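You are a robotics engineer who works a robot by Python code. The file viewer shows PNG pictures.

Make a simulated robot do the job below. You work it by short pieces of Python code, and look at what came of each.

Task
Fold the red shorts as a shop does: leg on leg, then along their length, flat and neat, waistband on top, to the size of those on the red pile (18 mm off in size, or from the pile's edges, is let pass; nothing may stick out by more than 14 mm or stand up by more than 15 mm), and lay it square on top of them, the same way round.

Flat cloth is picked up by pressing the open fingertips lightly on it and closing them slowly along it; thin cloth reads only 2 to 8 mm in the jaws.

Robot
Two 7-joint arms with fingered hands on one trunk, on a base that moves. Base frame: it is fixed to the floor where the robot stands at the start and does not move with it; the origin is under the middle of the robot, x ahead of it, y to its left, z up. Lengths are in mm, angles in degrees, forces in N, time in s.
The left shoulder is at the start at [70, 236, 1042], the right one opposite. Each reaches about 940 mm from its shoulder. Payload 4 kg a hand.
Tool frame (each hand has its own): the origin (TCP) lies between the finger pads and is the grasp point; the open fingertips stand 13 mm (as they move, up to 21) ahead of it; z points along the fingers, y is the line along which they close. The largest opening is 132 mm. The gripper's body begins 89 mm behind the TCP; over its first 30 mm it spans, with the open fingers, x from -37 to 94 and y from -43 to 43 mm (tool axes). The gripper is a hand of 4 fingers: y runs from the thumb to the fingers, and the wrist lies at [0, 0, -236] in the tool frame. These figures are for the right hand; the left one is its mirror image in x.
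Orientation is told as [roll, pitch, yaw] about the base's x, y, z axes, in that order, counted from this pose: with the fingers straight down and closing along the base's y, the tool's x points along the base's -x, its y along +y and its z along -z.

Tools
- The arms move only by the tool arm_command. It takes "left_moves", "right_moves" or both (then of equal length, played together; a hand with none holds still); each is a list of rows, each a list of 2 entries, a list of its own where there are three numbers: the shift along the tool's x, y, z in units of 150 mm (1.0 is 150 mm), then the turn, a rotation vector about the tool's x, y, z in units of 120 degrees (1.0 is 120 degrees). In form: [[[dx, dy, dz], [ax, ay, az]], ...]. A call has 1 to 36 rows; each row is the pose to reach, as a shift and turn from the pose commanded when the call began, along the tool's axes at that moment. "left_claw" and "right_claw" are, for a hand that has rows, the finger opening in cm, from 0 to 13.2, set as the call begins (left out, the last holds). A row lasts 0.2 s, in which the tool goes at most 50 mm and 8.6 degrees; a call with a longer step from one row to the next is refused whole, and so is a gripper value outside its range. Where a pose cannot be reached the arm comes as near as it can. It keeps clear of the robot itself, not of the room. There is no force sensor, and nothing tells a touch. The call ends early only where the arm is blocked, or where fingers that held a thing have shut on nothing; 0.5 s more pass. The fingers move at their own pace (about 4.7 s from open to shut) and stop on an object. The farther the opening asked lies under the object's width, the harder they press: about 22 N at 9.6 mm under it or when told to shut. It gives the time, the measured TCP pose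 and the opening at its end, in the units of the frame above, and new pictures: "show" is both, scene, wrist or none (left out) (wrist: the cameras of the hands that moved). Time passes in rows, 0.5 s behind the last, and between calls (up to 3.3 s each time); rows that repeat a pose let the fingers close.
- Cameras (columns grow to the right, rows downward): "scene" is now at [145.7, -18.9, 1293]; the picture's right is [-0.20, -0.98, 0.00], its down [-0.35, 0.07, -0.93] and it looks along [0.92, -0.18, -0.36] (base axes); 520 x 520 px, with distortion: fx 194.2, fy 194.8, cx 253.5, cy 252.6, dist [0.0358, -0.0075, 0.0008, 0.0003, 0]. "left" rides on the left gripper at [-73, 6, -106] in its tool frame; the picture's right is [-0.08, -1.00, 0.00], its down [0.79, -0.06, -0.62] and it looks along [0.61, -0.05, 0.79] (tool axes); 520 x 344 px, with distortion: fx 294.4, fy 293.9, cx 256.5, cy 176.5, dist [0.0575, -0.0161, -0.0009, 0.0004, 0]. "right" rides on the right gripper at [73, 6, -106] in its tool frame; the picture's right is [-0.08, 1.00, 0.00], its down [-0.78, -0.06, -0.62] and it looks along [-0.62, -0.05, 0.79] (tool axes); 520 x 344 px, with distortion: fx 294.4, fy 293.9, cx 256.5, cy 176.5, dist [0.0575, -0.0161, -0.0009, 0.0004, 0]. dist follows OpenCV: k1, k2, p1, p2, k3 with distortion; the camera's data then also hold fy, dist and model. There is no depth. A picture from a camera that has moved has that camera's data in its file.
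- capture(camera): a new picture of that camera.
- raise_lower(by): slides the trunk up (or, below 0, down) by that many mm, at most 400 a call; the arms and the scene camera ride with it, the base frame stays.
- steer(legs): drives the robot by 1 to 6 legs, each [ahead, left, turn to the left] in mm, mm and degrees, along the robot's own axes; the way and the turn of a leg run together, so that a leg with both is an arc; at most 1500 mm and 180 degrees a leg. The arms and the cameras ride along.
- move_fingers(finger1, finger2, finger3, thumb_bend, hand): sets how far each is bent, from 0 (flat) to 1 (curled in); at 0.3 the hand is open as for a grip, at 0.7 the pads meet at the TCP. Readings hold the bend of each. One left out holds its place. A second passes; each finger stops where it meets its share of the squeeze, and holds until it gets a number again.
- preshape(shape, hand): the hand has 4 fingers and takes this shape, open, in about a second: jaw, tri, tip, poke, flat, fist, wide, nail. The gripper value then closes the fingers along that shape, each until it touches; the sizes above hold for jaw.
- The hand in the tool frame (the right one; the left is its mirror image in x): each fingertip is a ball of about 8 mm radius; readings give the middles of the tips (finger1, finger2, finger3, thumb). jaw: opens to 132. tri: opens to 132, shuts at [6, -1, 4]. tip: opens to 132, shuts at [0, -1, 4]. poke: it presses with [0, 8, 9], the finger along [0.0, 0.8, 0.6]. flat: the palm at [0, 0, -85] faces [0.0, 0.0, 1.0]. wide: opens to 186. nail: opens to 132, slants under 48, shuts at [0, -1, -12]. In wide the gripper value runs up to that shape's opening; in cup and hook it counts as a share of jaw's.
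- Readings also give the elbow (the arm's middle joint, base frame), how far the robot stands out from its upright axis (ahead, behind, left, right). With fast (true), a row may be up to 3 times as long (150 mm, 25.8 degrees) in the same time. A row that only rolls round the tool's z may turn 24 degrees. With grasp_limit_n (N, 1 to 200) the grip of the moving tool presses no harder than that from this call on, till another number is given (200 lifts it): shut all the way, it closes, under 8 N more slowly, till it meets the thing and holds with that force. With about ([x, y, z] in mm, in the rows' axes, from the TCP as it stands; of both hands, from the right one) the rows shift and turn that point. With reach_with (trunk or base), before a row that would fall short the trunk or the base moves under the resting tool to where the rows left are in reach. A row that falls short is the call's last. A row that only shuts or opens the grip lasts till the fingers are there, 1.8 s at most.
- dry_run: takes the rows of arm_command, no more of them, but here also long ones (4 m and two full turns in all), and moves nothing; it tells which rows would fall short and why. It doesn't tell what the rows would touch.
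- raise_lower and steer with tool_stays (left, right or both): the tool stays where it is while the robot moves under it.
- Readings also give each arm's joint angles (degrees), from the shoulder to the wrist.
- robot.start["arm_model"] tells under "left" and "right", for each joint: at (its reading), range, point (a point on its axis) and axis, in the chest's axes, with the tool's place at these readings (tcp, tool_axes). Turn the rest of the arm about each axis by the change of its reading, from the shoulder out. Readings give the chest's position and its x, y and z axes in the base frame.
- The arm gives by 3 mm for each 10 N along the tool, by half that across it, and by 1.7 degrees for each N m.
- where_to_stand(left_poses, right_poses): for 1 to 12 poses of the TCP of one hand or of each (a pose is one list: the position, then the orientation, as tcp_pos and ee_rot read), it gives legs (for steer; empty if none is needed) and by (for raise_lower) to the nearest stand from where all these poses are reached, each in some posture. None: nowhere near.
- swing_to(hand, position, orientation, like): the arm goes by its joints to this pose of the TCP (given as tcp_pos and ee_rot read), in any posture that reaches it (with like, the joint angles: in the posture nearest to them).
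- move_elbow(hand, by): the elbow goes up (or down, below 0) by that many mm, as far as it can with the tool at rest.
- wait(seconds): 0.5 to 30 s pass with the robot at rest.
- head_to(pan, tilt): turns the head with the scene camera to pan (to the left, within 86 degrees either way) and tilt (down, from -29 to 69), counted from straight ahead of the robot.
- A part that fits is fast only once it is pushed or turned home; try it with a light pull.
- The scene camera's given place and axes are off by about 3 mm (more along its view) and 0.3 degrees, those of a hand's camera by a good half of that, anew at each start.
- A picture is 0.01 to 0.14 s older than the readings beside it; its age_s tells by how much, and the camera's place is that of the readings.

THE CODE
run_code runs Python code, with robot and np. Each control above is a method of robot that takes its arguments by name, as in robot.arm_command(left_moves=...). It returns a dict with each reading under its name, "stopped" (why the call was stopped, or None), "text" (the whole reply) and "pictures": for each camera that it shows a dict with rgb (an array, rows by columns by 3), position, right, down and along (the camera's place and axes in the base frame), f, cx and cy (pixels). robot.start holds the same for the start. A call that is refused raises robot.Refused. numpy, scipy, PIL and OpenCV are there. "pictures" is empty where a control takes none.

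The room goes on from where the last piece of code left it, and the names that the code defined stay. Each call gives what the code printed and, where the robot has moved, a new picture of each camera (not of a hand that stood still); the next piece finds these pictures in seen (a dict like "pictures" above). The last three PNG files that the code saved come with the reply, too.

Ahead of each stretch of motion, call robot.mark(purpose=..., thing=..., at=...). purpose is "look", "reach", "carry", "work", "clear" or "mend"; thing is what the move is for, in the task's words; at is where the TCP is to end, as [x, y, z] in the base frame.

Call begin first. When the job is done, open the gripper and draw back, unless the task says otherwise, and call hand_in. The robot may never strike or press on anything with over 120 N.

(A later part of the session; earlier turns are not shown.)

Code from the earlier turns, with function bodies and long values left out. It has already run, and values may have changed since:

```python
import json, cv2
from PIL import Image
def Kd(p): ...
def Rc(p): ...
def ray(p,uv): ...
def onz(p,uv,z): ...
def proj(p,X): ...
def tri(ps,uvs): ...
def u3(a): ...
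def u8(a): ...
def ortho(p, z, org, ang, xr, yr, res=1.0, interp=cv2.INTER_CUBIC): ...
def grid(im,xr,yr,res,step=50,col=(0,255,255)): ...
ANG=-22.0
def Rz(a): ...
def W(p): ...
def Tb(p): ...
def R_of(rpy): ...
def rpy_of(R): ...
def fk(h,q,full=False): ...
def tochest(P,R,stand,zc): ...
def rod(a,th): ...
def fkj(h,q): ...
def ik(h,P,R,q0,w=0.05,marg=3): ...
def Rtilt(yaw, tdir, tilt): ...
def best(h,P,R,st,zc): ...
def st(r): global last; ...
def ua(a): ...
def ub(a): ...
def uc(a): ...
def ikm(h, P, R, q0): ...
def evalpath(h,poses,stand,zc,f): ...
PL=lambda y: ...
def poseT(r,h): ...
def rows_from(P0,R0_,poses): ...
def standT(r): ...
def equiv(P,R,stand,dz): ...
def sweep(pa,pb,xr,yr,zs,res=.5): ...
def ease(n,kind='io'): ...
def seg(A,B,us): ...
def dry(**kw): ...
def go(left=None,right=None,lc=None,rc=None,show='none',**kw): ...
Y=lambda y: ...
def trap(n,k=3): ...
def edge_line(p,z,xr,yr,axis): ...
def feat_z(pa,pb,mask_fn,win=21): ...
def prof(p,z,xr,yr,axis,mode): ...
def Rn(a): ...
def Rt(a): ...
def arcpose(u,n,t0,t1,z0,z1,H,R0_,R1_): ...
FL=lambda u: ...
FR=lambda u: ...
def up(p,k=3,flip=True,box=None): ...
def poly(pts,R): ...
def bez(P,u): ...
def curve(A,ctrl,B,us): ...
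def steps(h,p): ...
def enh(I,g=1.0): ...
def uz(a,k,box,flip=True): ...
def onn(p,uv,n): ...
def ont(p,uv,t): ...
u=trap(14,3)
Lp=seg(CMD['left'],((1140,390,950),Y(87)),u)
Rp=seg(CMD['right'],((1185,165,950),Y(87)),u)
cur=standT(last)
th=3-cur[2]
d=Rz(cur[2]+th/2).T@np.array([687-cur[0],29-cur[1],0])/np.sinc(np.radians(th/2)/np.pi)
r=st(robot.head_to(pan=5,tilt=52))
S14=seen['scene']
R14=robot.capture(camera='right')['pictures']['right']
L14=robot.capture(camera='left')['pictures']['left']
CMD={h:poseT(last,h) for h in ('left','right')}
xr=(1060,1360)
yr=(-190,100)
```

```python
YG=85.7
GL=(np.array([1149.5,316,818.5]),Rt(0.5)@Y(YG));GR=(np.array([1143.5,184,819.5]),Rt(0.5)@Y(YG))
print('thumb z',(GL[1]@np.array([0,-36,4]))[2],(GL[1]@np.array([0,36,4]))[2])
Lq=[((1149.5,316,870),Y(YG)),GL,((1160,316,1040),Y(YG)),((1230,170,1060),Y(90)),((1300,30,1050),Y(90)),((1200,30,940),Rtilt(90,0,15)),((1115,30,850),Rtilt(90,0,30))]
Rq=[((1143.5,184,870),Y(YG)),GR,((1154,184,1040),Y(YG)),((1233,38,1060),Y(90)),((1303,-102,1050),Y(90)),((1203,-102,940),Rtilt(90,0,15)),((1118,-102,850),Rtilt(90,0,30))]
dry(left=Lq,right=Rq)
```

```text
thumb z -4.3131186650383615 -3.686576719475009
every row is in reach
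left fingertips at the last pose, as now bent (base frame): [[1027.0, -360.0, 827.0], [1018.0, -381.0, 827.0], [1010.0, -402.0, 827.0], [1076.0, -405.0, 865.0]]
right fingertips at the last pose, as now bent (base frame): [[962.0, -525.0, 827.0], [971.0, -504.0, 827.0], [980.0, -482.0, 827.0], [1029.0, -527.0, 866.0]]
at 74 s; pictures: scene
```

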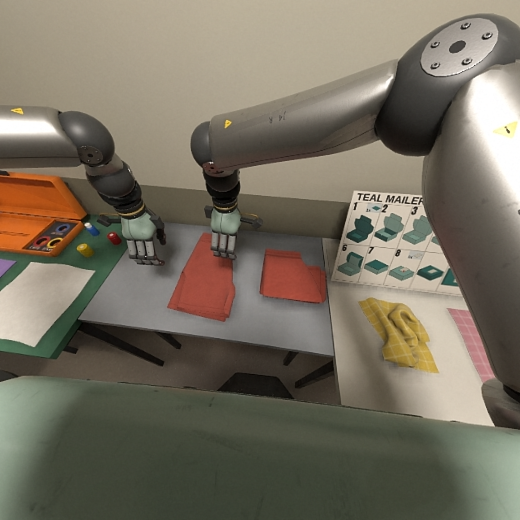

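```python
u=trap(12,3);u=1-(1-u)**1.3
Lp=curve(CMD['left'],[(1149.5,316,900)],GL,u);Rp=curve(CMD['right'],[(1143.5,184,900)],GR,u)
dry(left=Lp,right=Rp)
robot.mark(purpose='reach',thing='red shorts',at=W(GL[0]).tolist())
r=go(left=Lp,right=Rp)
```

```text
every row is in reach
left fingertips at the last pose, as now bent (base frame): [[1162.0, -103.0, 813.0], [1151.0, -124.0, 814.0], [1141.0, -144.0, 814.0], [1217.0, -156.0, 814.0]]
right fingertips at the last pose, as now bent (base frame): [[1086.0, -263.0, 814.0], [1096.0, -243.0, 814.0], [1106.0, -222.0, 814.0], [1163.0, -276.0, 816.0]]
t 76.4 stopped None base [648.0, -226.4, -19.1] [685.6  32.8] chest z 1202.2
  left T [1149.4  315.9  819.5] rpyT [ 0.7  0.1 86. ] open 55.8 q [106, 45, -126, 111, -64, 3, -34]
  right T [1143.8  184.3  820.5] rpyT [ 0.7  0.2 85.6] open 56.1 q [103, -14, -120, 80, -59, 18, 14]
    left meas-cmd [-0.1 -0.1  1. ] tips [[-22.8, 36.6, 5.5], [0.0, 35.5, 4.8], [23.0, 35.6, 4.8], [0.4, -36.7, 4.4]]
    right meas-cmd [0.3 0.3 1. ] tips [[23.7, 36.1, 5.3], [0.3, 36.4, 5.2], [-22.7, 35.8, 5.8], [0.4, -38.2, 2.8]]
at 76 s; pictures: scene, right, left
```

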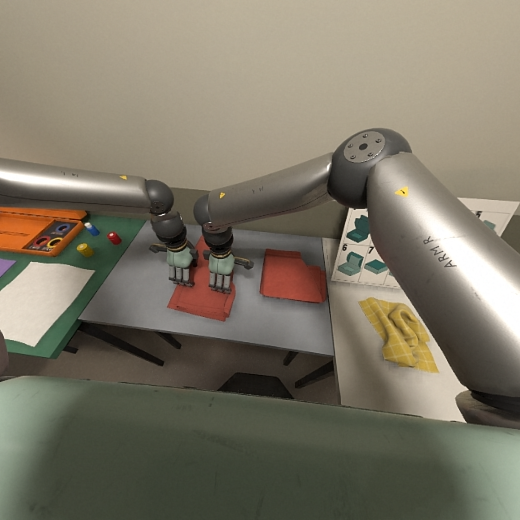

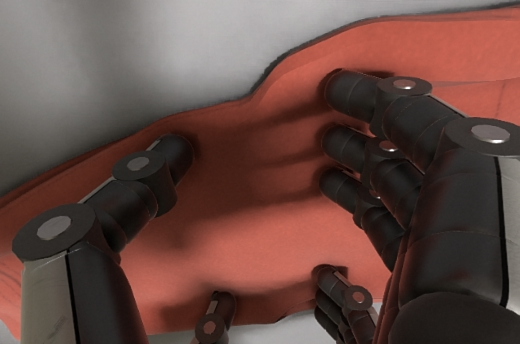

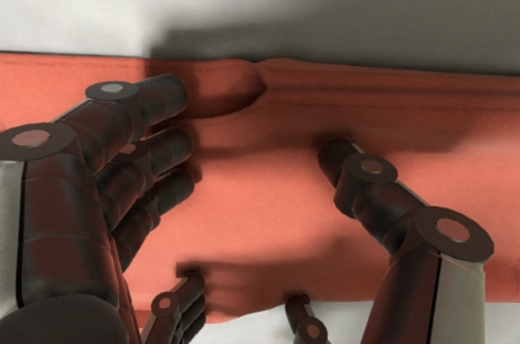

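```python
S15=seen['scene'];R15=seen['right'];L15=seen['left']
GL=(GL[0]-[0,0,3],GL[1]);GR=(GR[0]-[0,0,3],GR[1])
r=go(left=seg(CMD['left'],GL,[.6,1]),right=seg(CMD['right'],GR,[.6,1]))
```

```text
t 77.2 stopped None base [648.0, -226.4, -19.1] [685.6  32.8] chest z 1202.6
  left T [1149.   315.8  818.6] rpyT [ 0.7  0.1 86. ] open 56.1 q [106, 45, -126, 111, -64, 3, -34]
  right T [1143.5  184.3  819.8] rpyT [ 0.4  0.1 85.7] open 56.1 q [103, -14, -120, 80, -59, 18, 14]
    left meas-cmd [-0.5 -0.2  3.1] tips [[-22.8, 36.6, 5.5], [0.0, 35.5, 4.8], [23.0, 35.6, 4.8], [0.1, -38.4, 3.9]]
    right meas-cmd [0.  0.3 3.3] tips [[23.7, 36.1, 5.3], [0.3, 36.4, 5.2], [-22.7, 35.8, 5.8], [0.4, -38.2, 2.8]]
at 77 s; pictures: scene
```

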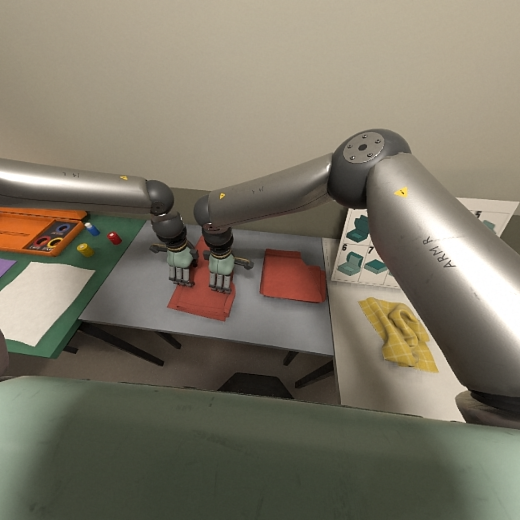

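```python
r=go(left=[GL]*13,right=[GR]*13,lc=0.2,rc=0.2)
print(r['left_bend'],r['right_bend'])
```

```text
t 83.0 stopped None base [648.0, -226.4, -19.1] [685.6  32.8] chest z 1202.5
  left T [1149.7  314.8  818.7] rpyT [ 0.5  0.2 85.9] open 5.0 q [106, 45, -126, 111, -64, 3, -34]
  right T [1144.4  184.4  820.2] rpyT [ 0.3 -0.  85.6] open 2.5 q [103, -14, -120, 80, -59, 18, 14]
    left meas-cmd [ 0.2 -1.2  3.2] tips [[-22.9, -5.1, 2.7], [0.2, 5.8, 4.6], [24.2, 3.2, 3.8], [0.6, -16.9, 3.5]]
    right meas-cmd [0.9 0.4 3.7] tips [[23.1, -0.9, 2.8], [0.2, 8.0, 6.1], [-23.2, 3.0, 4.5], [-0.6, -15.1, 4.3]]
[0.75, 0.71, 0.72, 0.65] [0.74, 0.7, 0.72, 0.67]
at 83 s; pictures: scene, right, left
```

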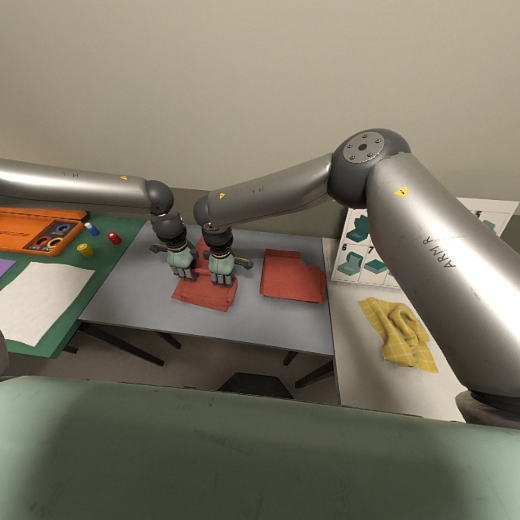

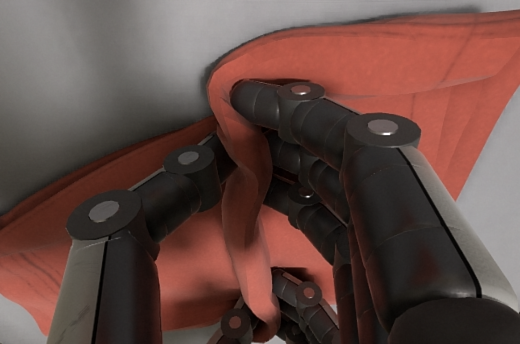

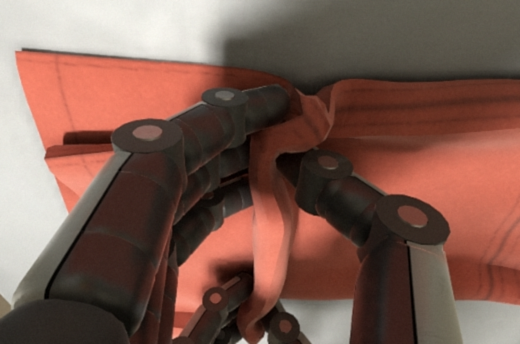

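```python
S16=seen['scene'];R16=seen['right'];L16=seen['left']
xr=(970,1390);yr=(100,400)
Image.fromarray(np.hstack([grid(ortho(p,809,(0,0),ANG,xr,yr,.46),xr,yr,.46,20) for p in (S16,L16,R16)])).save('a.png')
Image.fromarray(np.hstack([grid(ortho(p,809,(0,0),ANG,xr,yr,.46),xr,yr,.46,20) for p in (S15,L15,R15)])).save('b.png')
Image.fromarray(np.vstack([enh(up(L16,3,True,(0,30,520,344))),enh(up(R16,3))])).save('c.png')
```

```text
at 83 s; pictures: a.png, b.png, c.png
```

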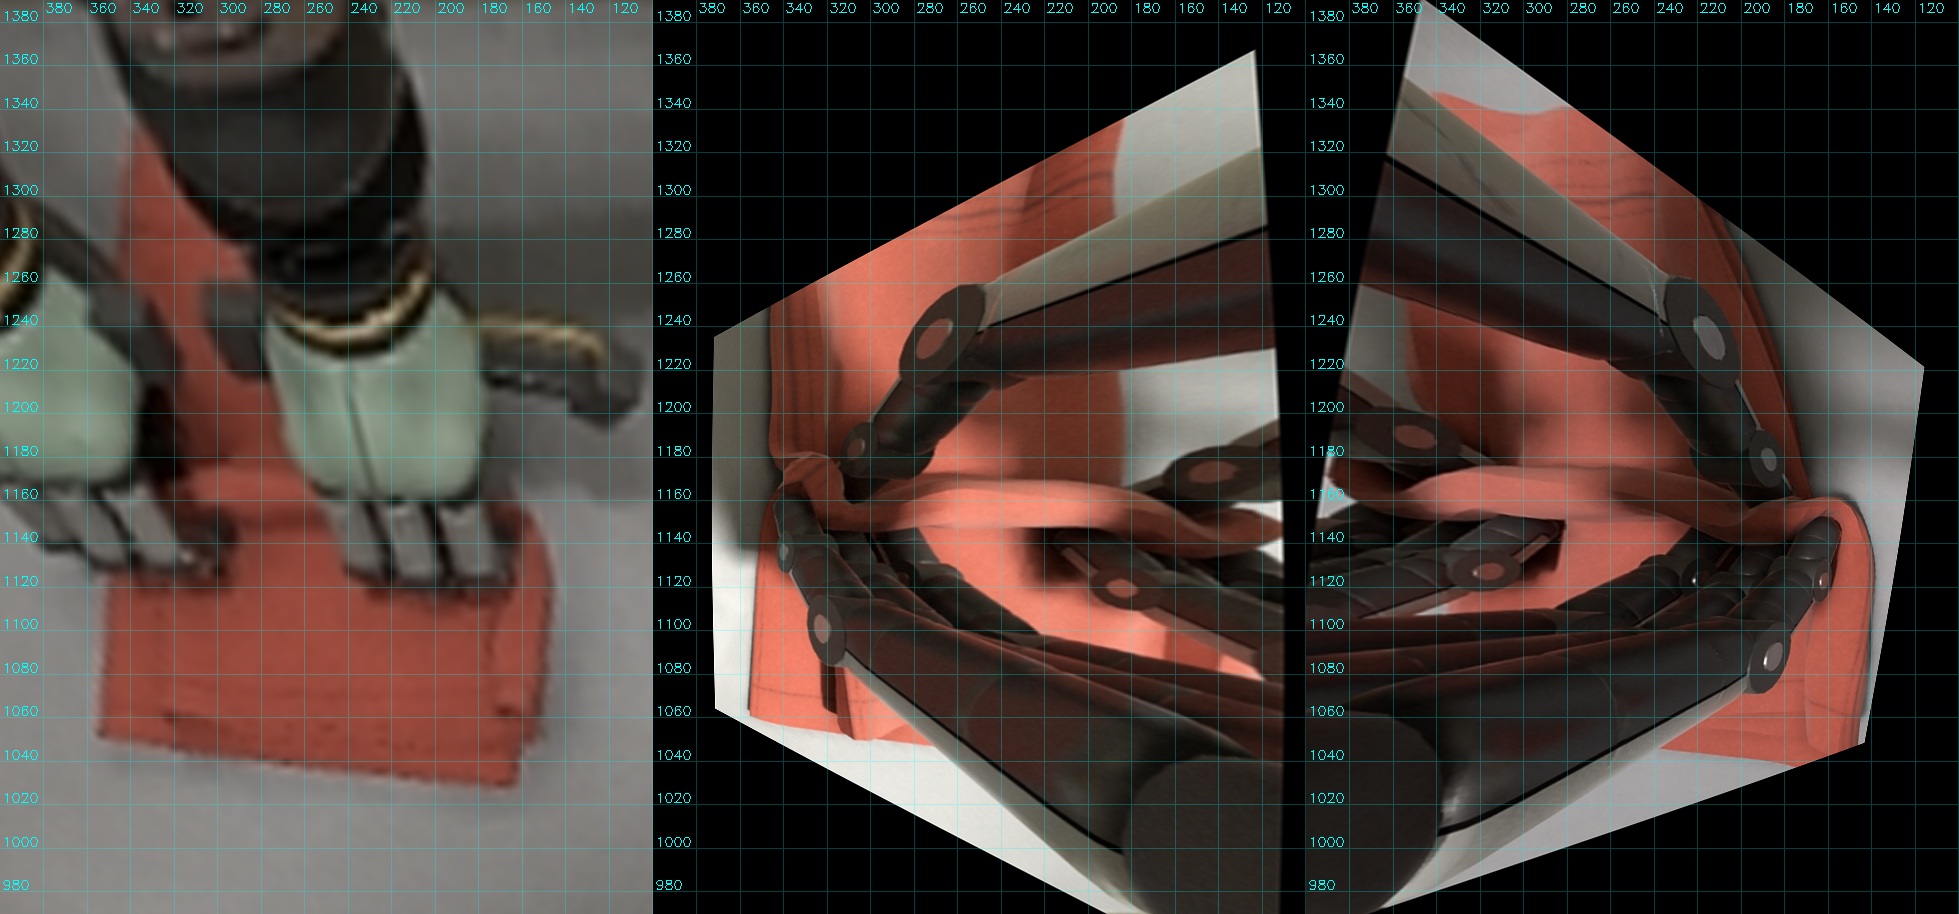

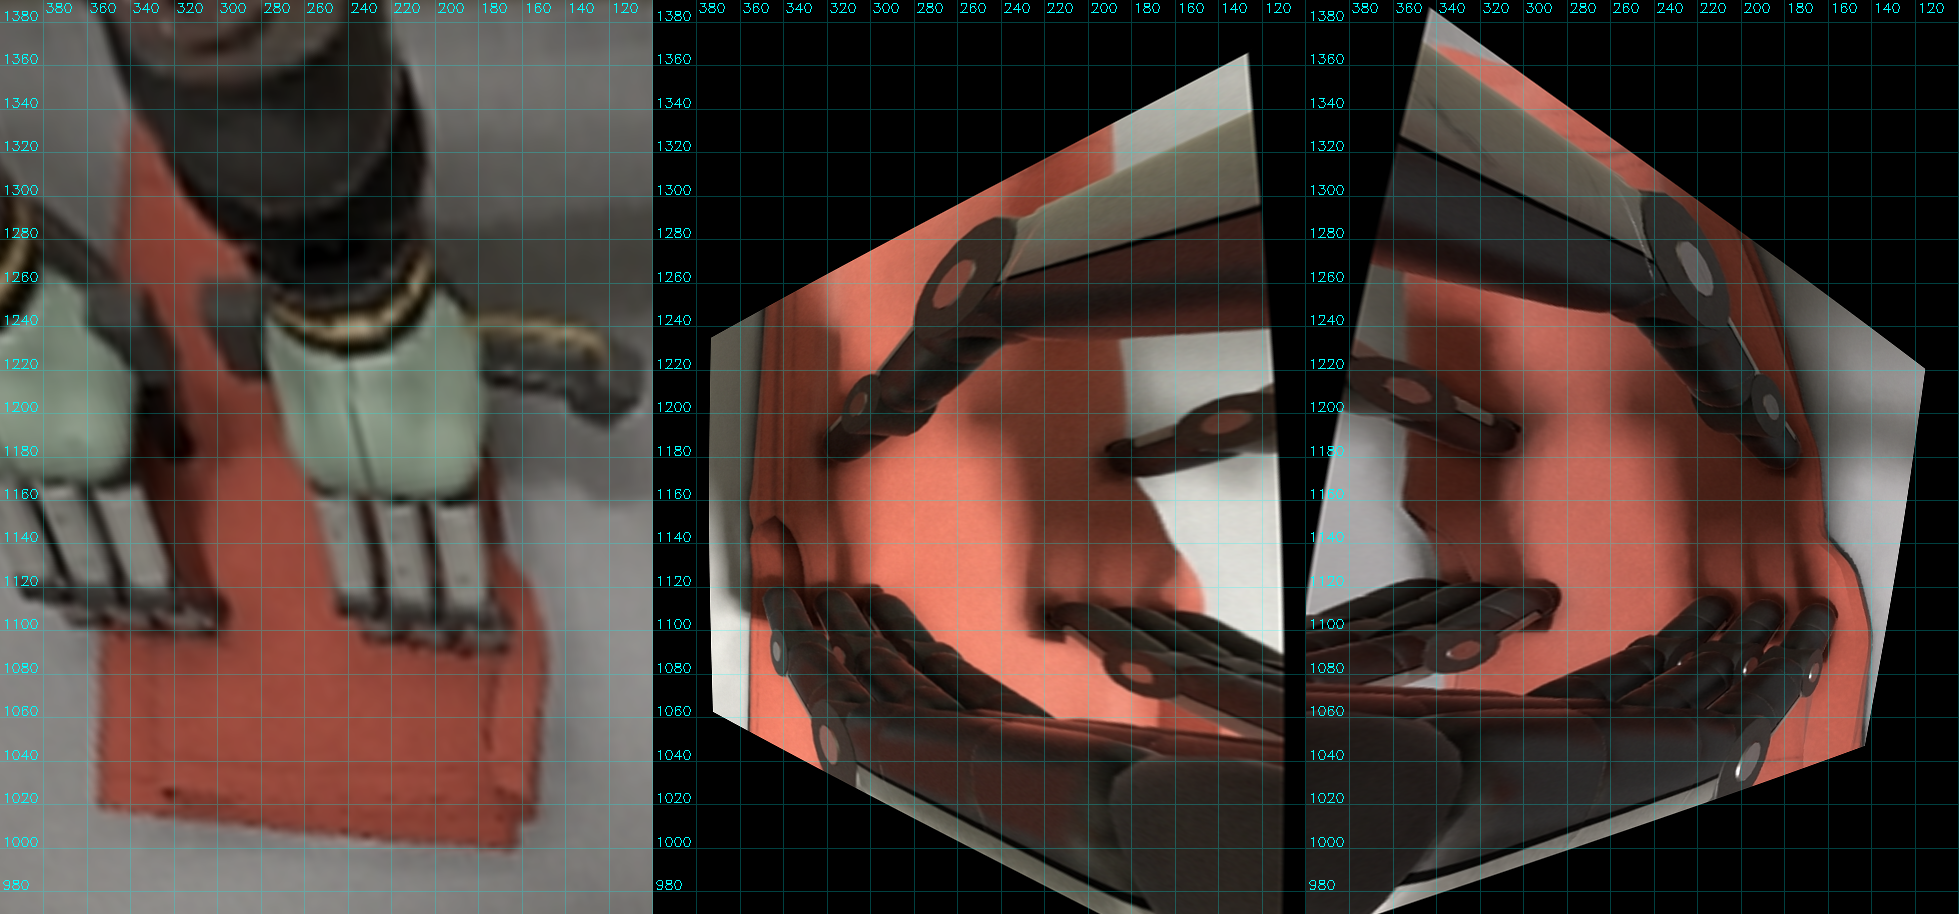

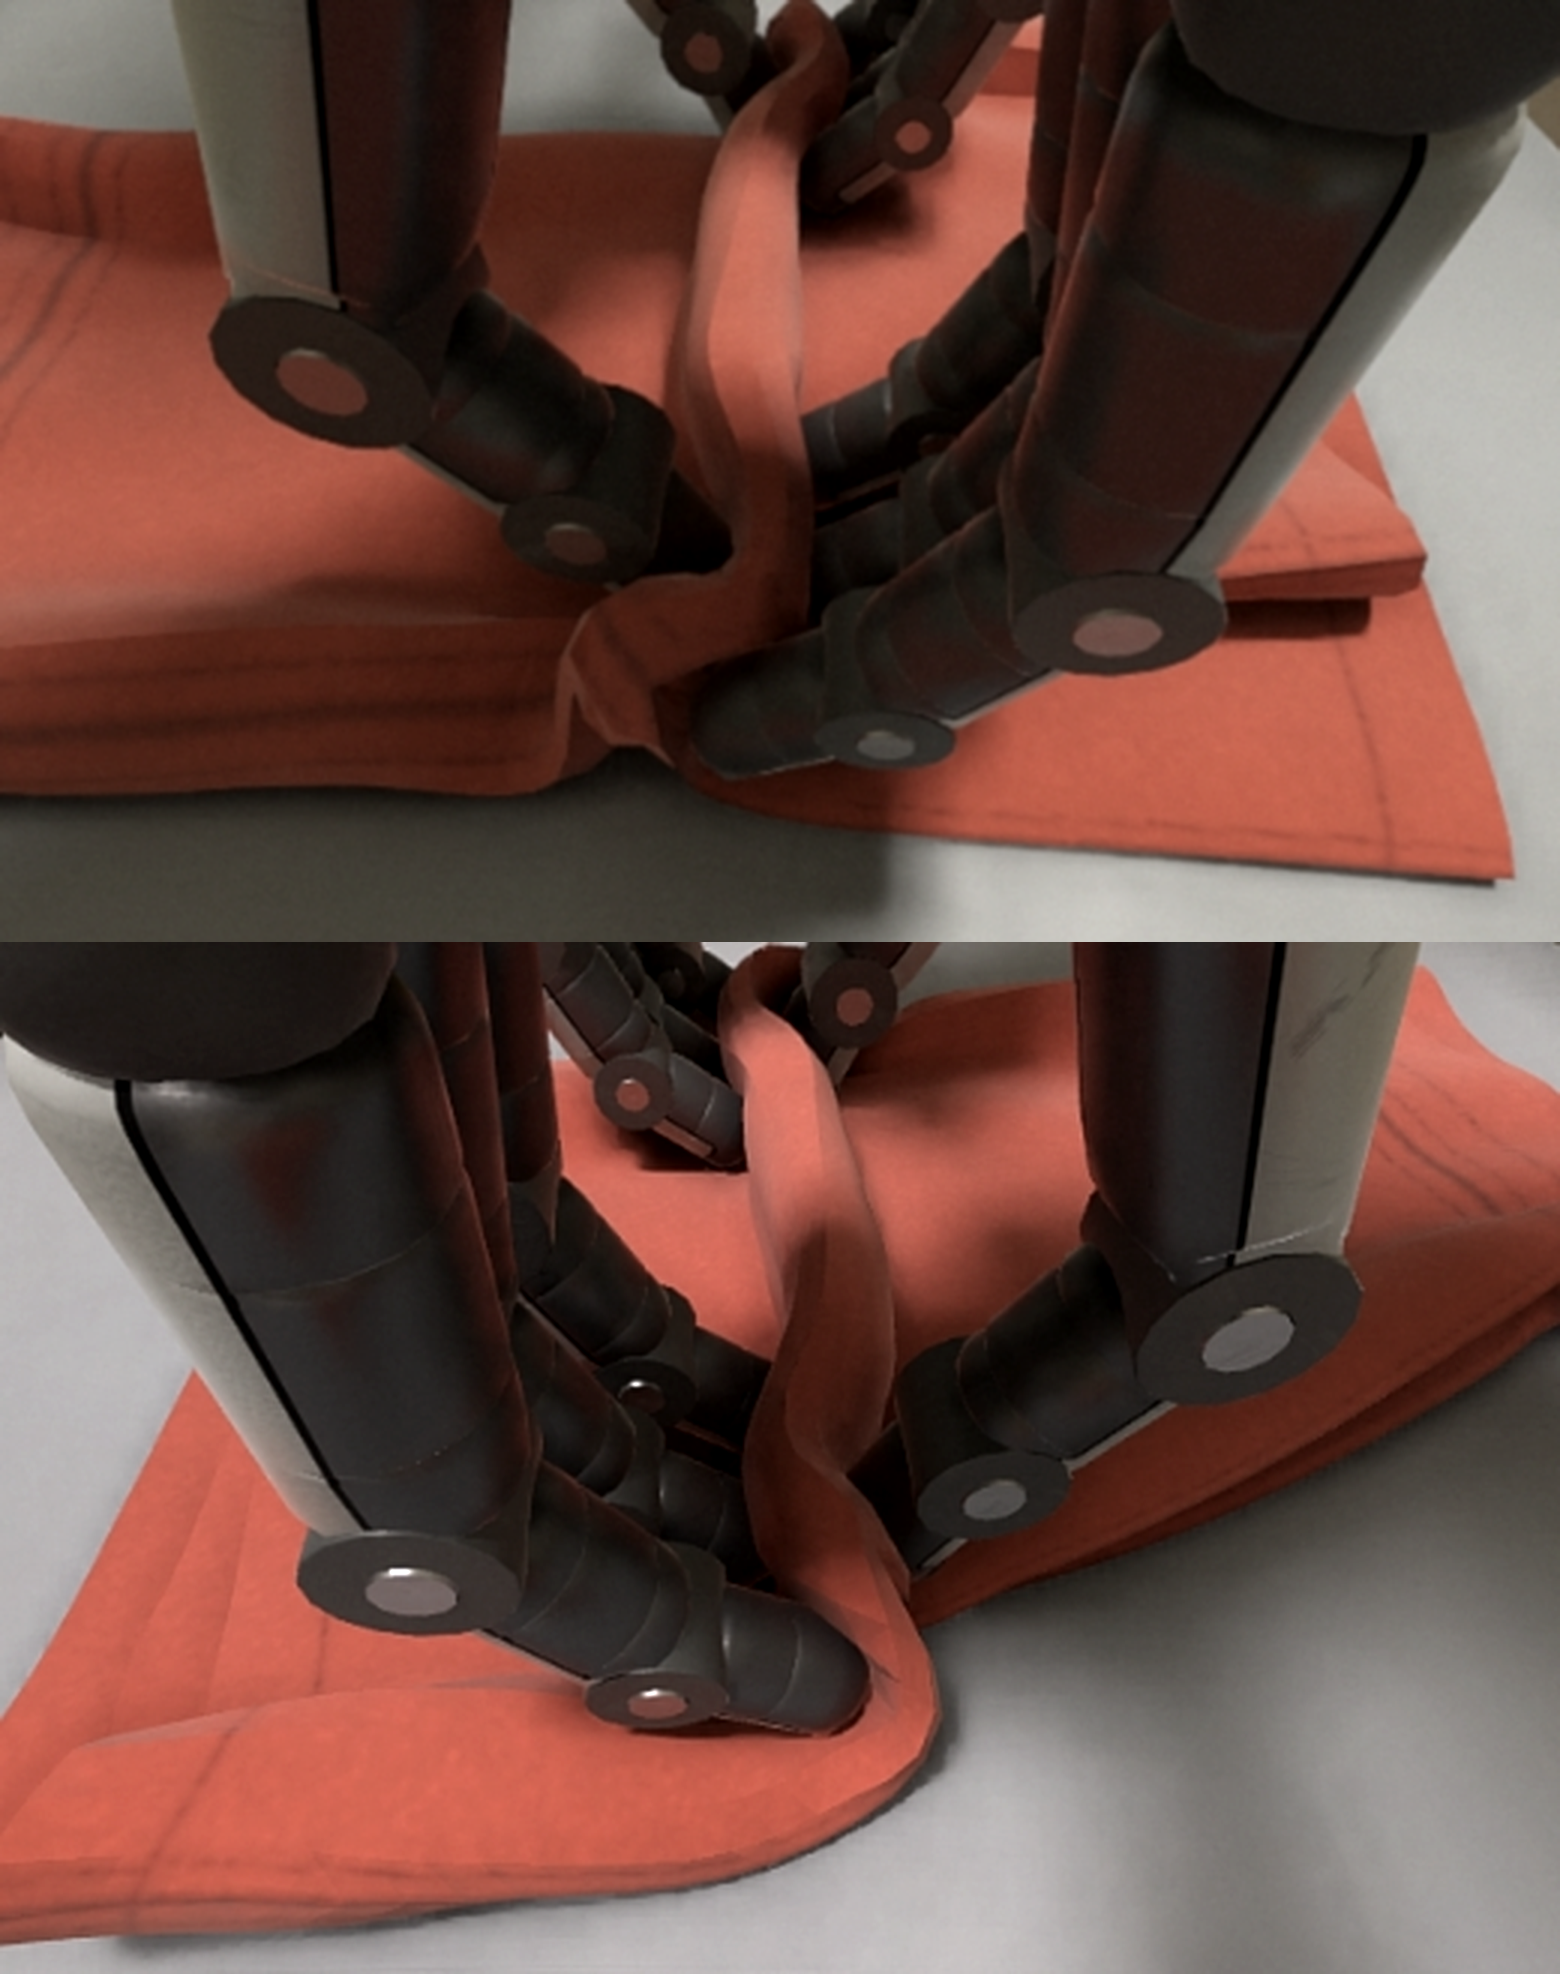

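```python
def pair(Pl,R,yaw):
    d=Rz(yaw-90)@np.array([-1.4,122.2,0])
    return (np.array(Pl,float),R),(np.array(Pl,float)-d+[2.5,-8,1],R)
print(pair(GL[0],GL[1],YG)[1][0],GR[0])
u=trap(30,6)
Lp=[];Rp=[]
for x in u:
    P=bez([GL[0],(1160,316,965),(1210,320,1085),(1312,28,1042)],x)
    s_=np.clip((x-.25)/.75,0,1);s_=s_*s_*(3-2*s_)
    yaw=YG+(90-YG)*s_;R=Rt(0.5*(1-s_))@Rtilt(yaw,0,15*s_)
    a,b=pair(P,R,yaw);b=(b[0]+(GR[0]-pair(GL[0],GL[1],YG)[1][0])*(1-s_),b[1]);Lp.append(a);Rp.append(b)
print(steps('left',Lp),steps('right',Rp));dry(left=Lp,right=Rp)
```

```text
[1144.2  186.   816.5] [1143.5  184.   816.5]
(np.float64(29.1), np.float64(1.3)) (np.float64(29.2), np.float64(1.3))
every row is in reach
left fingertips at the last pose, as now bent (base frame): [[1240.0, -448.0, 1040.0], [1222.0, -466.0, 1036.0], [1216.0, -488.0, 1037.0], [1242.0, -474.0, 1043.0]]
right fingertips at the last pose, as now bent (base frame): [[1174.0, -611.0, 1040.0], [1175.0, -587.0, 1035.0], [1188.0, -567.0, 1037.0], [1195.0, -595.0, 1042.0]]
at 83 s; pictures: scene
```

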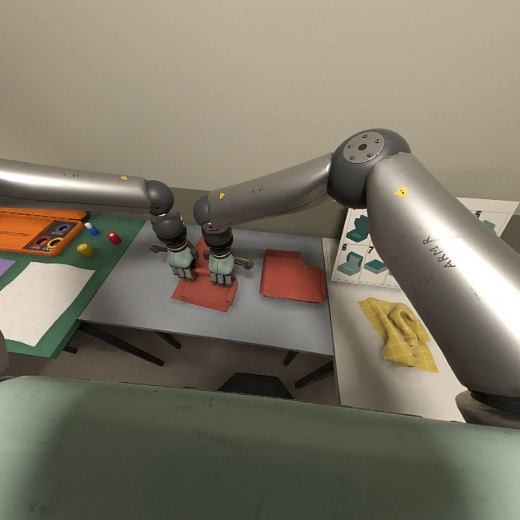

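```python
print('card top',onn(S14,[[353,191]],1385))
robot.mark(purpose='carry',thing='red shorts',at=W(Lp[-1][0]).tolist())
r=go(left=Lp,right=Rp)
```

```text
card top [[1385.  -190.2 1036.4]]
t 89.5 stopped None base [648.0, -226.4, -19.1] [685.6  32.8] chest z 1203.4
  left T [1312.4   26.  1041.9] rpyT [-14.9   0.   90. ] open 4.3 q [122, -1, -115, 75, -68, 23, -16]
  right T [1316.  -104.  1042.4] rpyT [-14.7  -0.3  90.1] open 1.9 q [130, 25, -125, 95, -64, 20, -20]
    left meas-cmd [ 0.4 -2.  -0.1] tips [[-23.2, -8.5, 2.2], [0.2, 5.8, 4.6], [22.6, 1.2, 2.6], [-0.3, -16.0, 2.3]]
    right meas-cmd [ 0.1 -1.8 -0.6] tips [[22.8, -1.8, 1.9], [-0.2, 8.6, 5.8], [-23.2, 3.0, 4.5], [-0.6, -15.1, 4.3]]
at 90 s; pictures: scene, right, left
```

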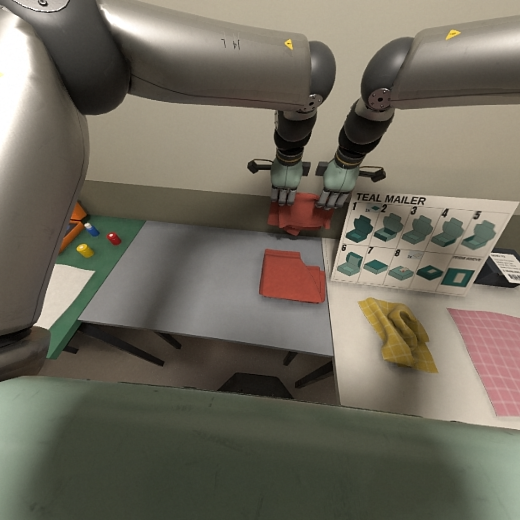

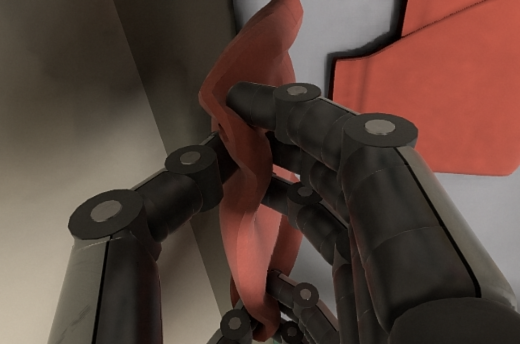

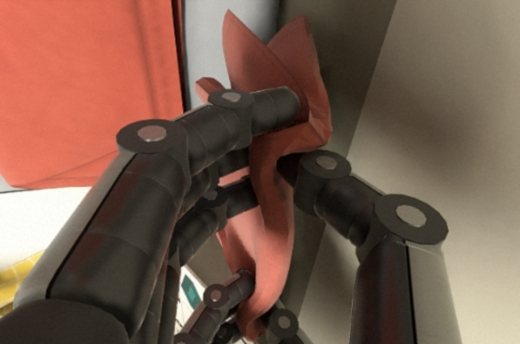

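```python
S17=seen['scene'];R17=seen['right'];L17=seen['left']
def orthon(p,n,tr,zr,res):
    T=np.arange(tr[1],tr[0],-res);Z=np.arange(zr[1],zr[0],-res);ZZ,TT=np.meshgrid(Z,T,indexing='ij')
    X=np.c_[np.full(ZZ.size,n),TT.ravel(),ZZ.ravel()]@Rz(ANG).T
    uv=proj(p,X).reshape(*ZZ.shape,2).astype(np.float32);return grid(cv2.remap(p['rgb'],uv[...,0],uv[...,1],cv2.INTER_CUBIC),zr,tr,res,20)
Image.fromarray(orthon(S17,1325,(-200,120),(780,1080),.3)).save('a.png')
Image.fromarray(np.vstack([enh(up(L17,3,True,(0,0,520,300))),enh(up(R17,3,True,(0,0,520,330)))])).save('b.png')
Image.fromarray(enh(up(S17,14,False,(250,185,350,260)))).save('c.png')
```

```text
at 90 s; pictures: a.png, b.png, c.png
```

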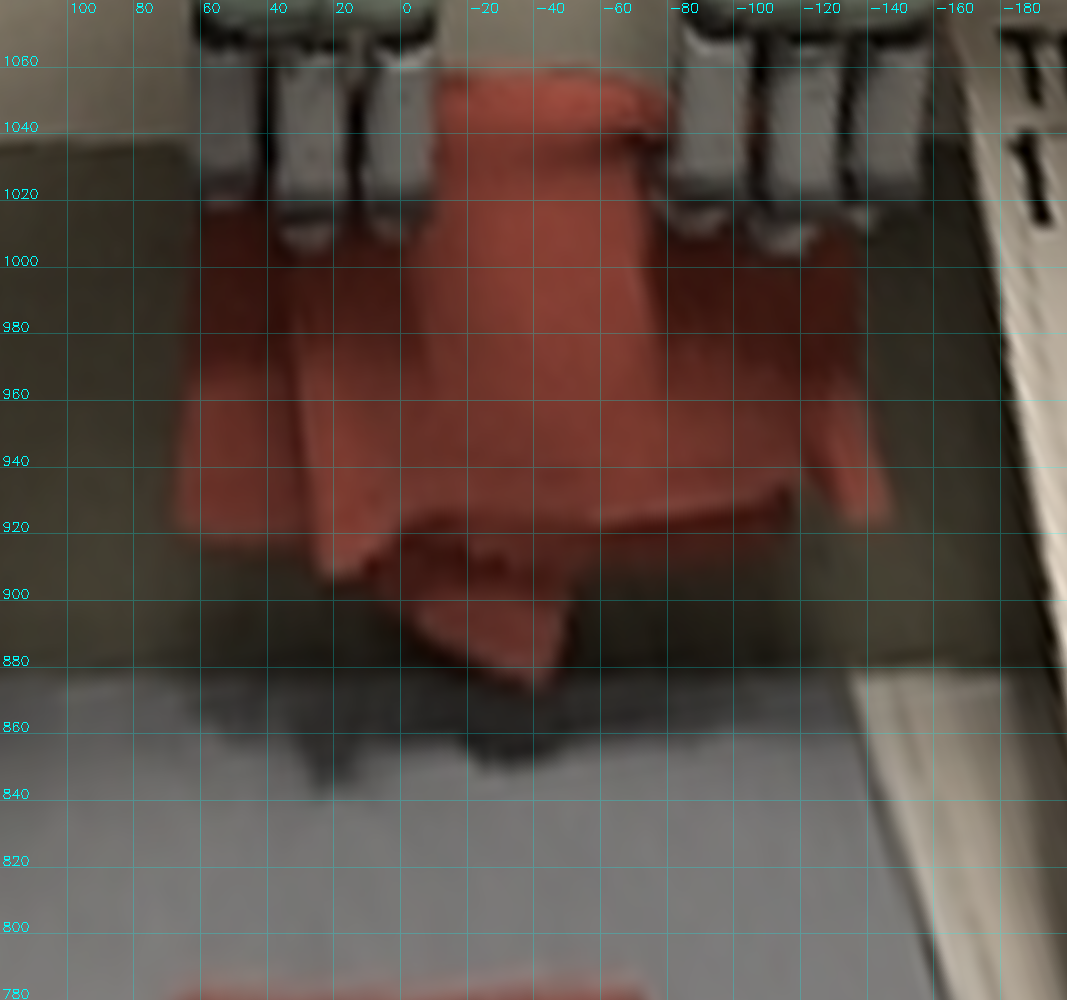

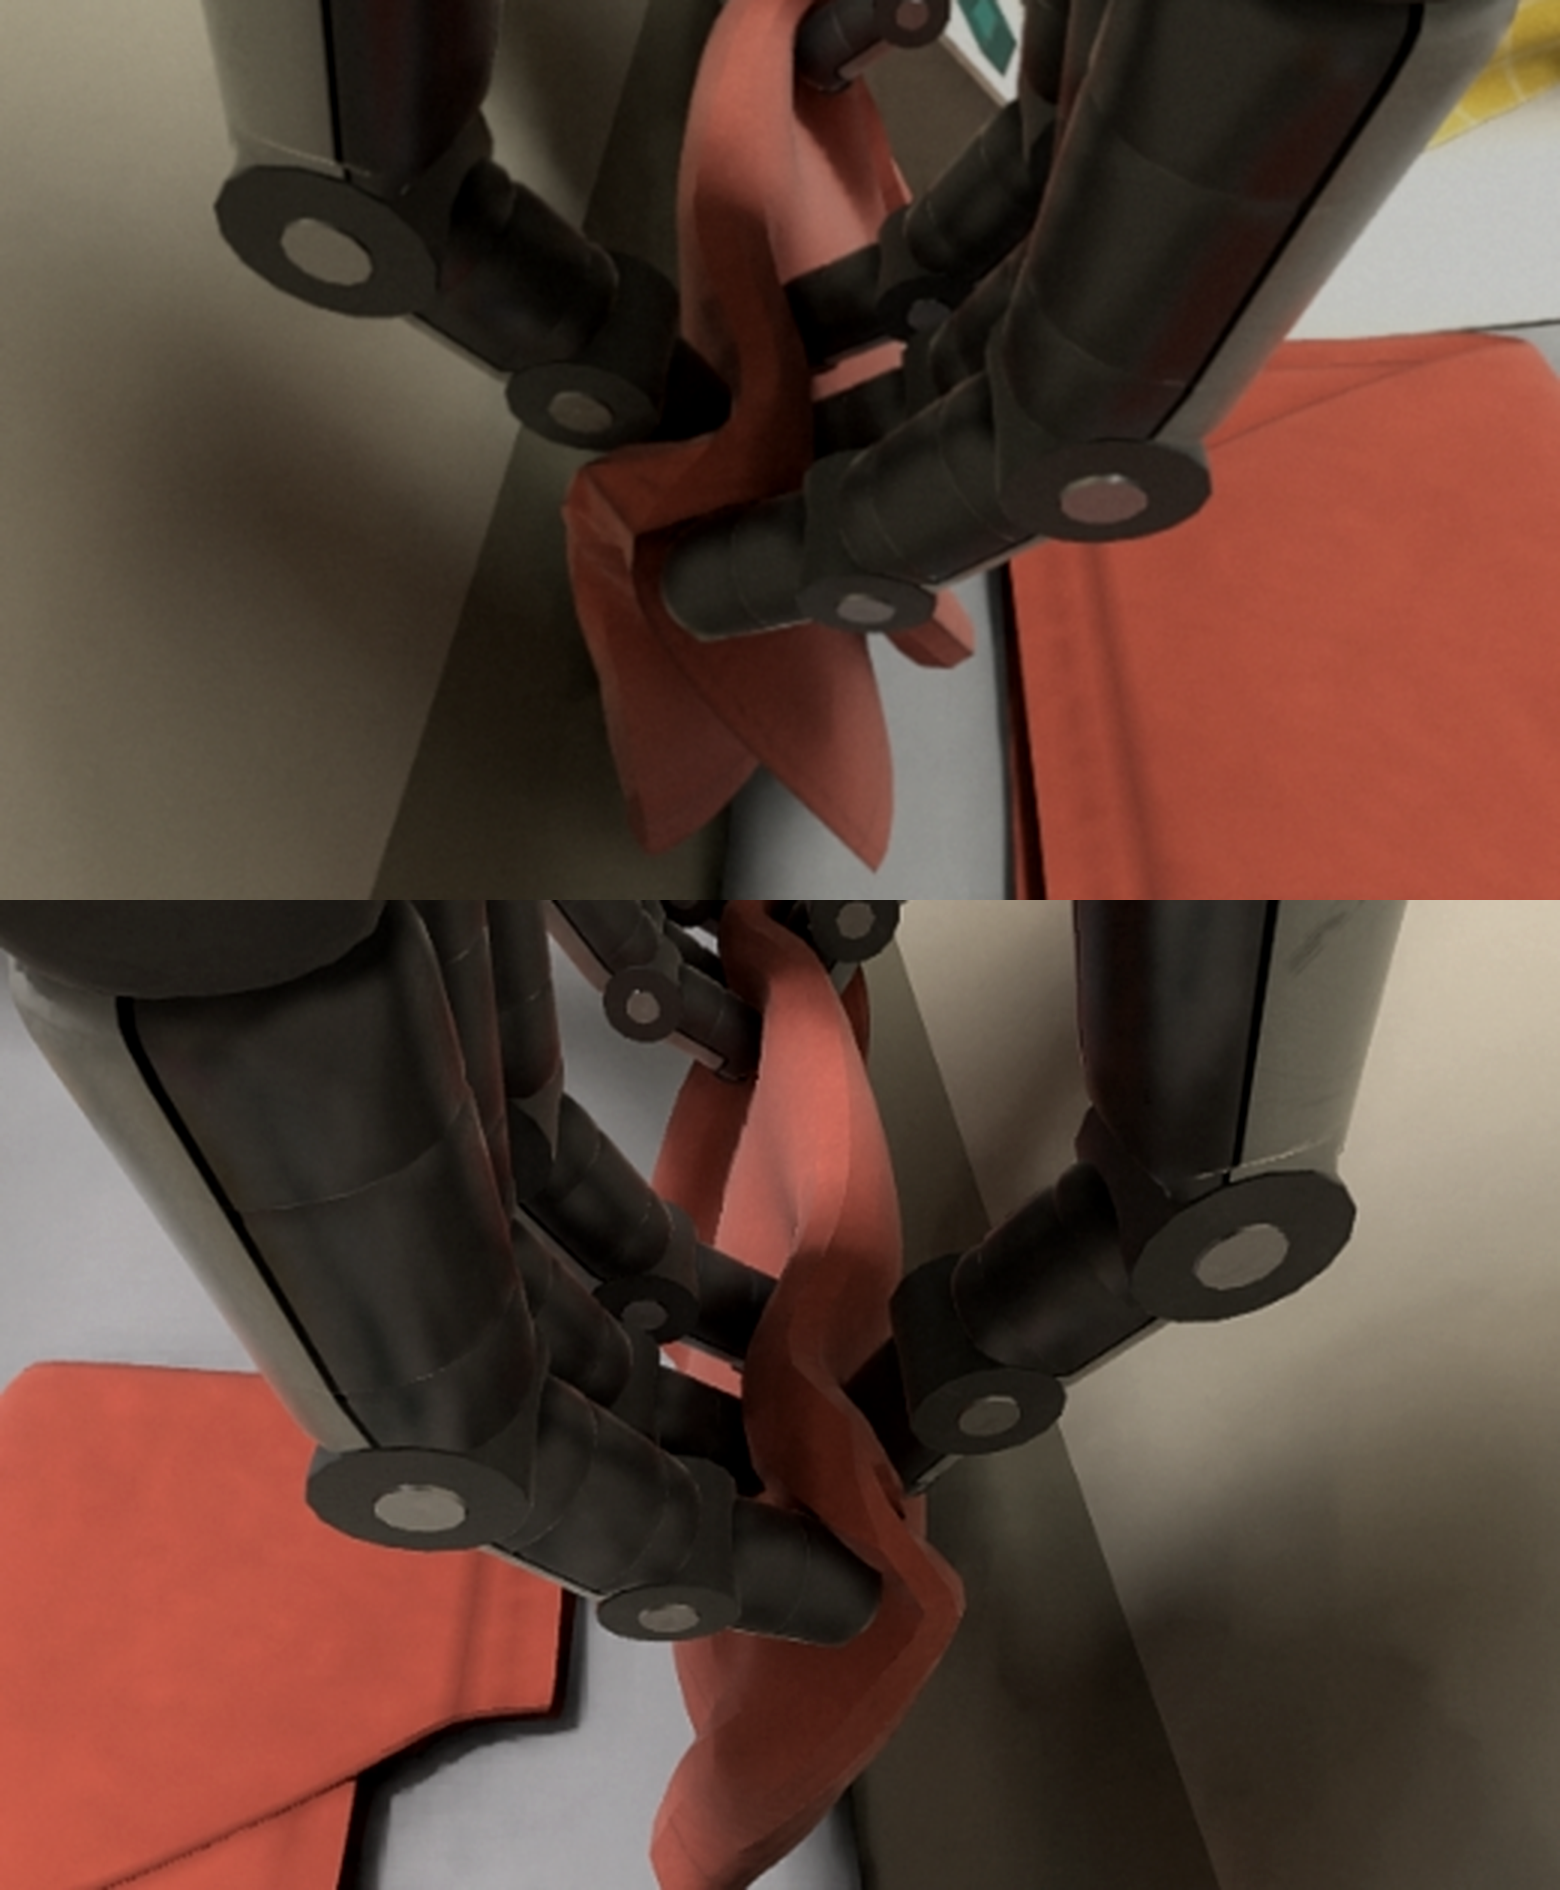

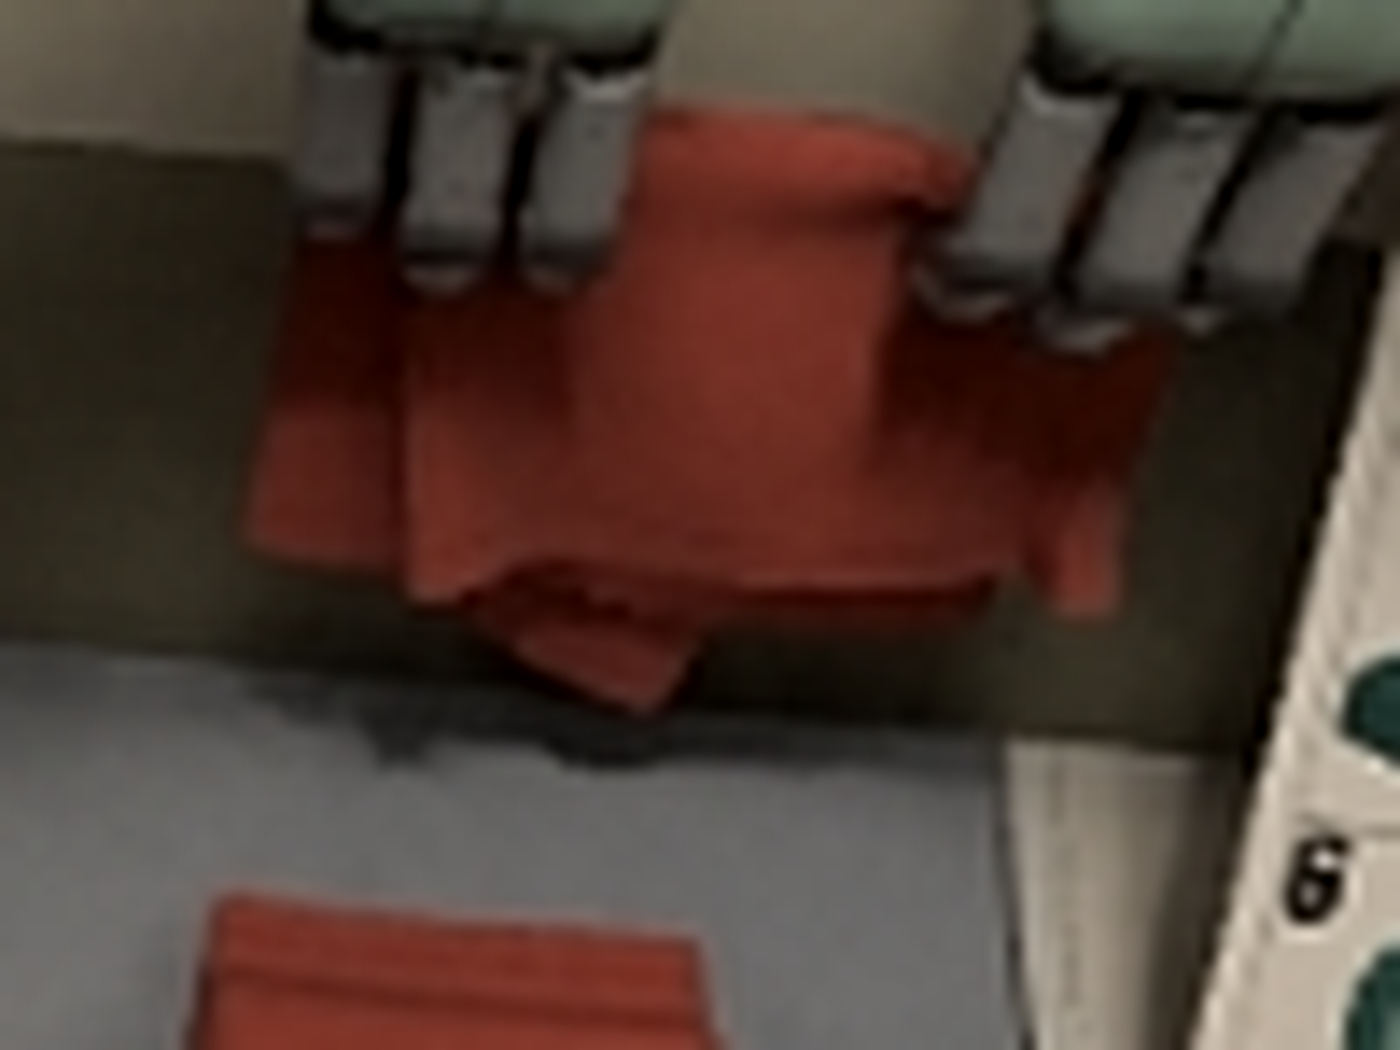

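```python
bs=(250,185,350,260);bL=(0,0,520,300);bR=(0,0,520,330)
for nm,pa,a,b,bx in [('outer leg inner corner',L17,(955,660),(425,598),bL),('inner leg inner corner',L17,(877,870),(248,537),bL),('outer leg outer corner',R17,(675,985),(1095,610),bR)]:
    X,e=tri([pa,S17],[uz(a,3,bx),uz(b,14,bs,False)]);print(nm,Tb(X),e)
print('waist centre corner',ont(L17,uz((655,850),3,bL),66),ont(L17,uz((655,850),3,bL),72),Tb(L17['position']))
for n in (1340,1355,1370): print('waist outer',onn(S17,uz((645,712),14,bs,False),n))
print('hem mid',[onn(S17,uz((850,628),14,bs,False),n) for n in (1315,1330)])
xr=(1060,1360);yr=(-190,100)
Image.fromarray(np.hstack([grid(ortho(p,828,(0,0),ANG,xr,yr,.45),xr,yr,.45,20) for p in (S17,L17,R17)])).save('a.png')
```

```text
outer leg inner corner [1301.    20.9  931.8] [0.2, 0.2]
inner leg inner corner [1319.6   65.2  929.3] [1.2, 1.2]
outer leg outer corner [1319.7 -142.9  929.4] [2.1, 2.1]
waist centre corner [[1361.    66.   953.5]] [[1346.5   72.   987.2]] [1279.8   99.7 1142.6]
waist outer [[1340.   -44.5  858.7]]
waist outer [[1355.   -47.   843.1]]
waist outer [[1370.   -49.5  827.4]]
hem mid [array([[1315. ,  -84.2,  921.7]]), array([[1330. ,  -88. ,  907.1]])]
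at 90 s; pictures: a.png
```

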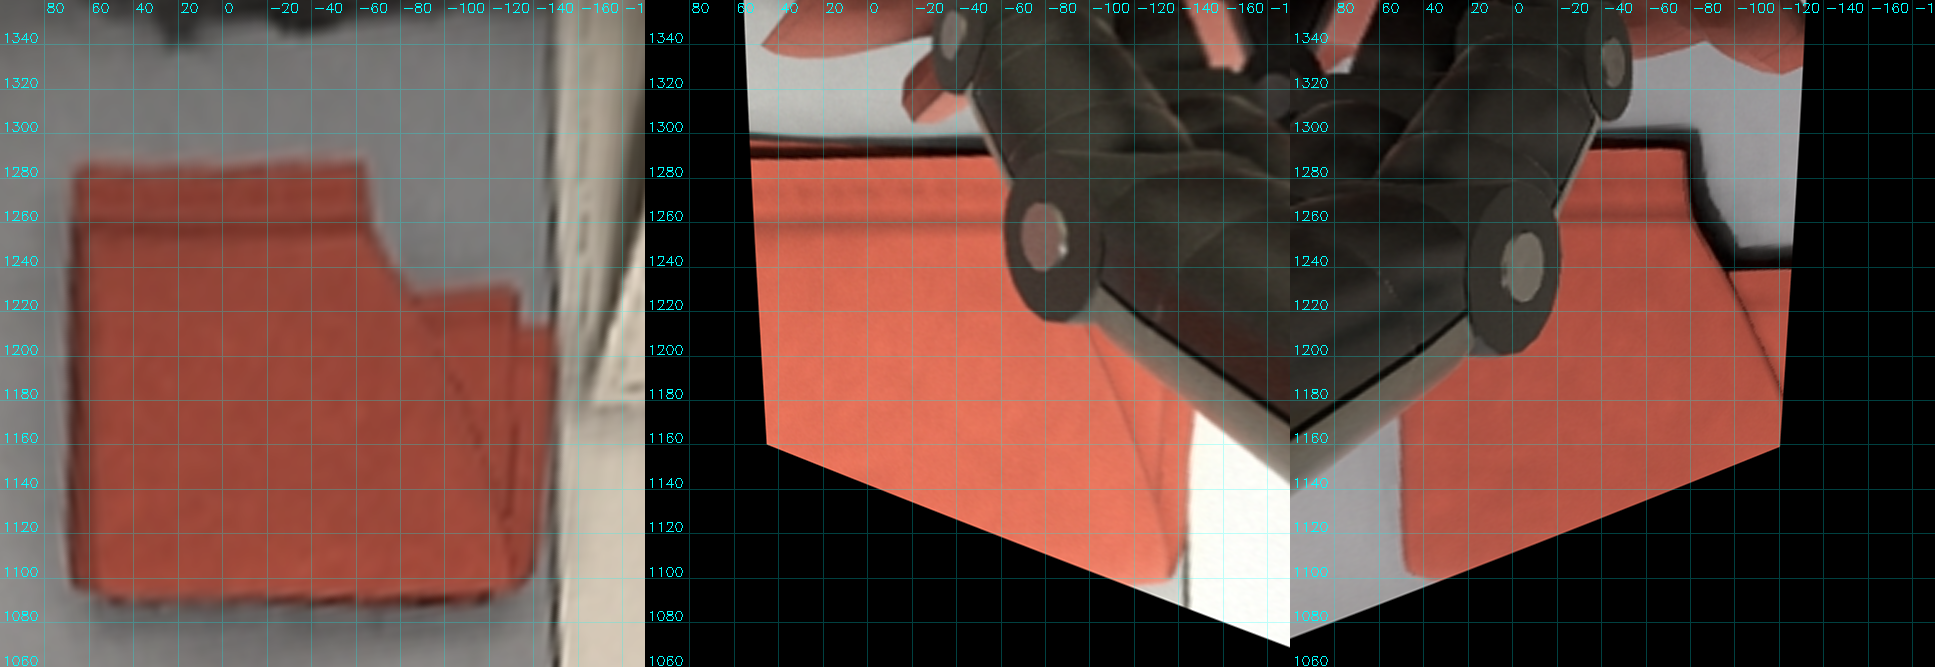

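```python
from scipy.interpolate import PchipInterpolator
way=np.array([(1312,1042,15),(1302,1008,17),(1284,978,20),(1256,950,24),(1208,925,27),(1165,889,29),(1134,860,30),(1122,852,30)],float)
sw=np.r_[0,np.cumsum(np.linalg.norm(np.diff(way[:,:2],axis=0),axis=1))];f=PchipInterpolator(sw/sw[-1],way)
Lp=[];Rp=[]
for x in trap(26,4):
    n,z,tl=f(min(x,1));a,b=pair((n,28-x,z),Rtilt(90,0,tl),90);Lp.append(a);Rp.append(b)
print(steps('left',Lp),steps('right',Rp));dry(left=Lp,right=Rp)
```

```text
(np.float64(12.2), np.float64(1.3)) (np.float64(12.2), np.float64(1.3))
every row is in reach
left fingertips at the last pose, as now bent (base frame): [[1066.0, -379.0, 854.0], [1048.0, -396.0, 844.0], [1042.0, -419.0, 849.0], [1064.0, -403.0, 857.0]]
right fingertips at the last pose, as now bent (base frame): [[999.0, -541.0, 852.0], [1000.0, -517.0, 843.0], [1013.0, -497.0, 846.0], [1018.0, -524.0, 856.0]]
at 90 s; pictures: scene
```

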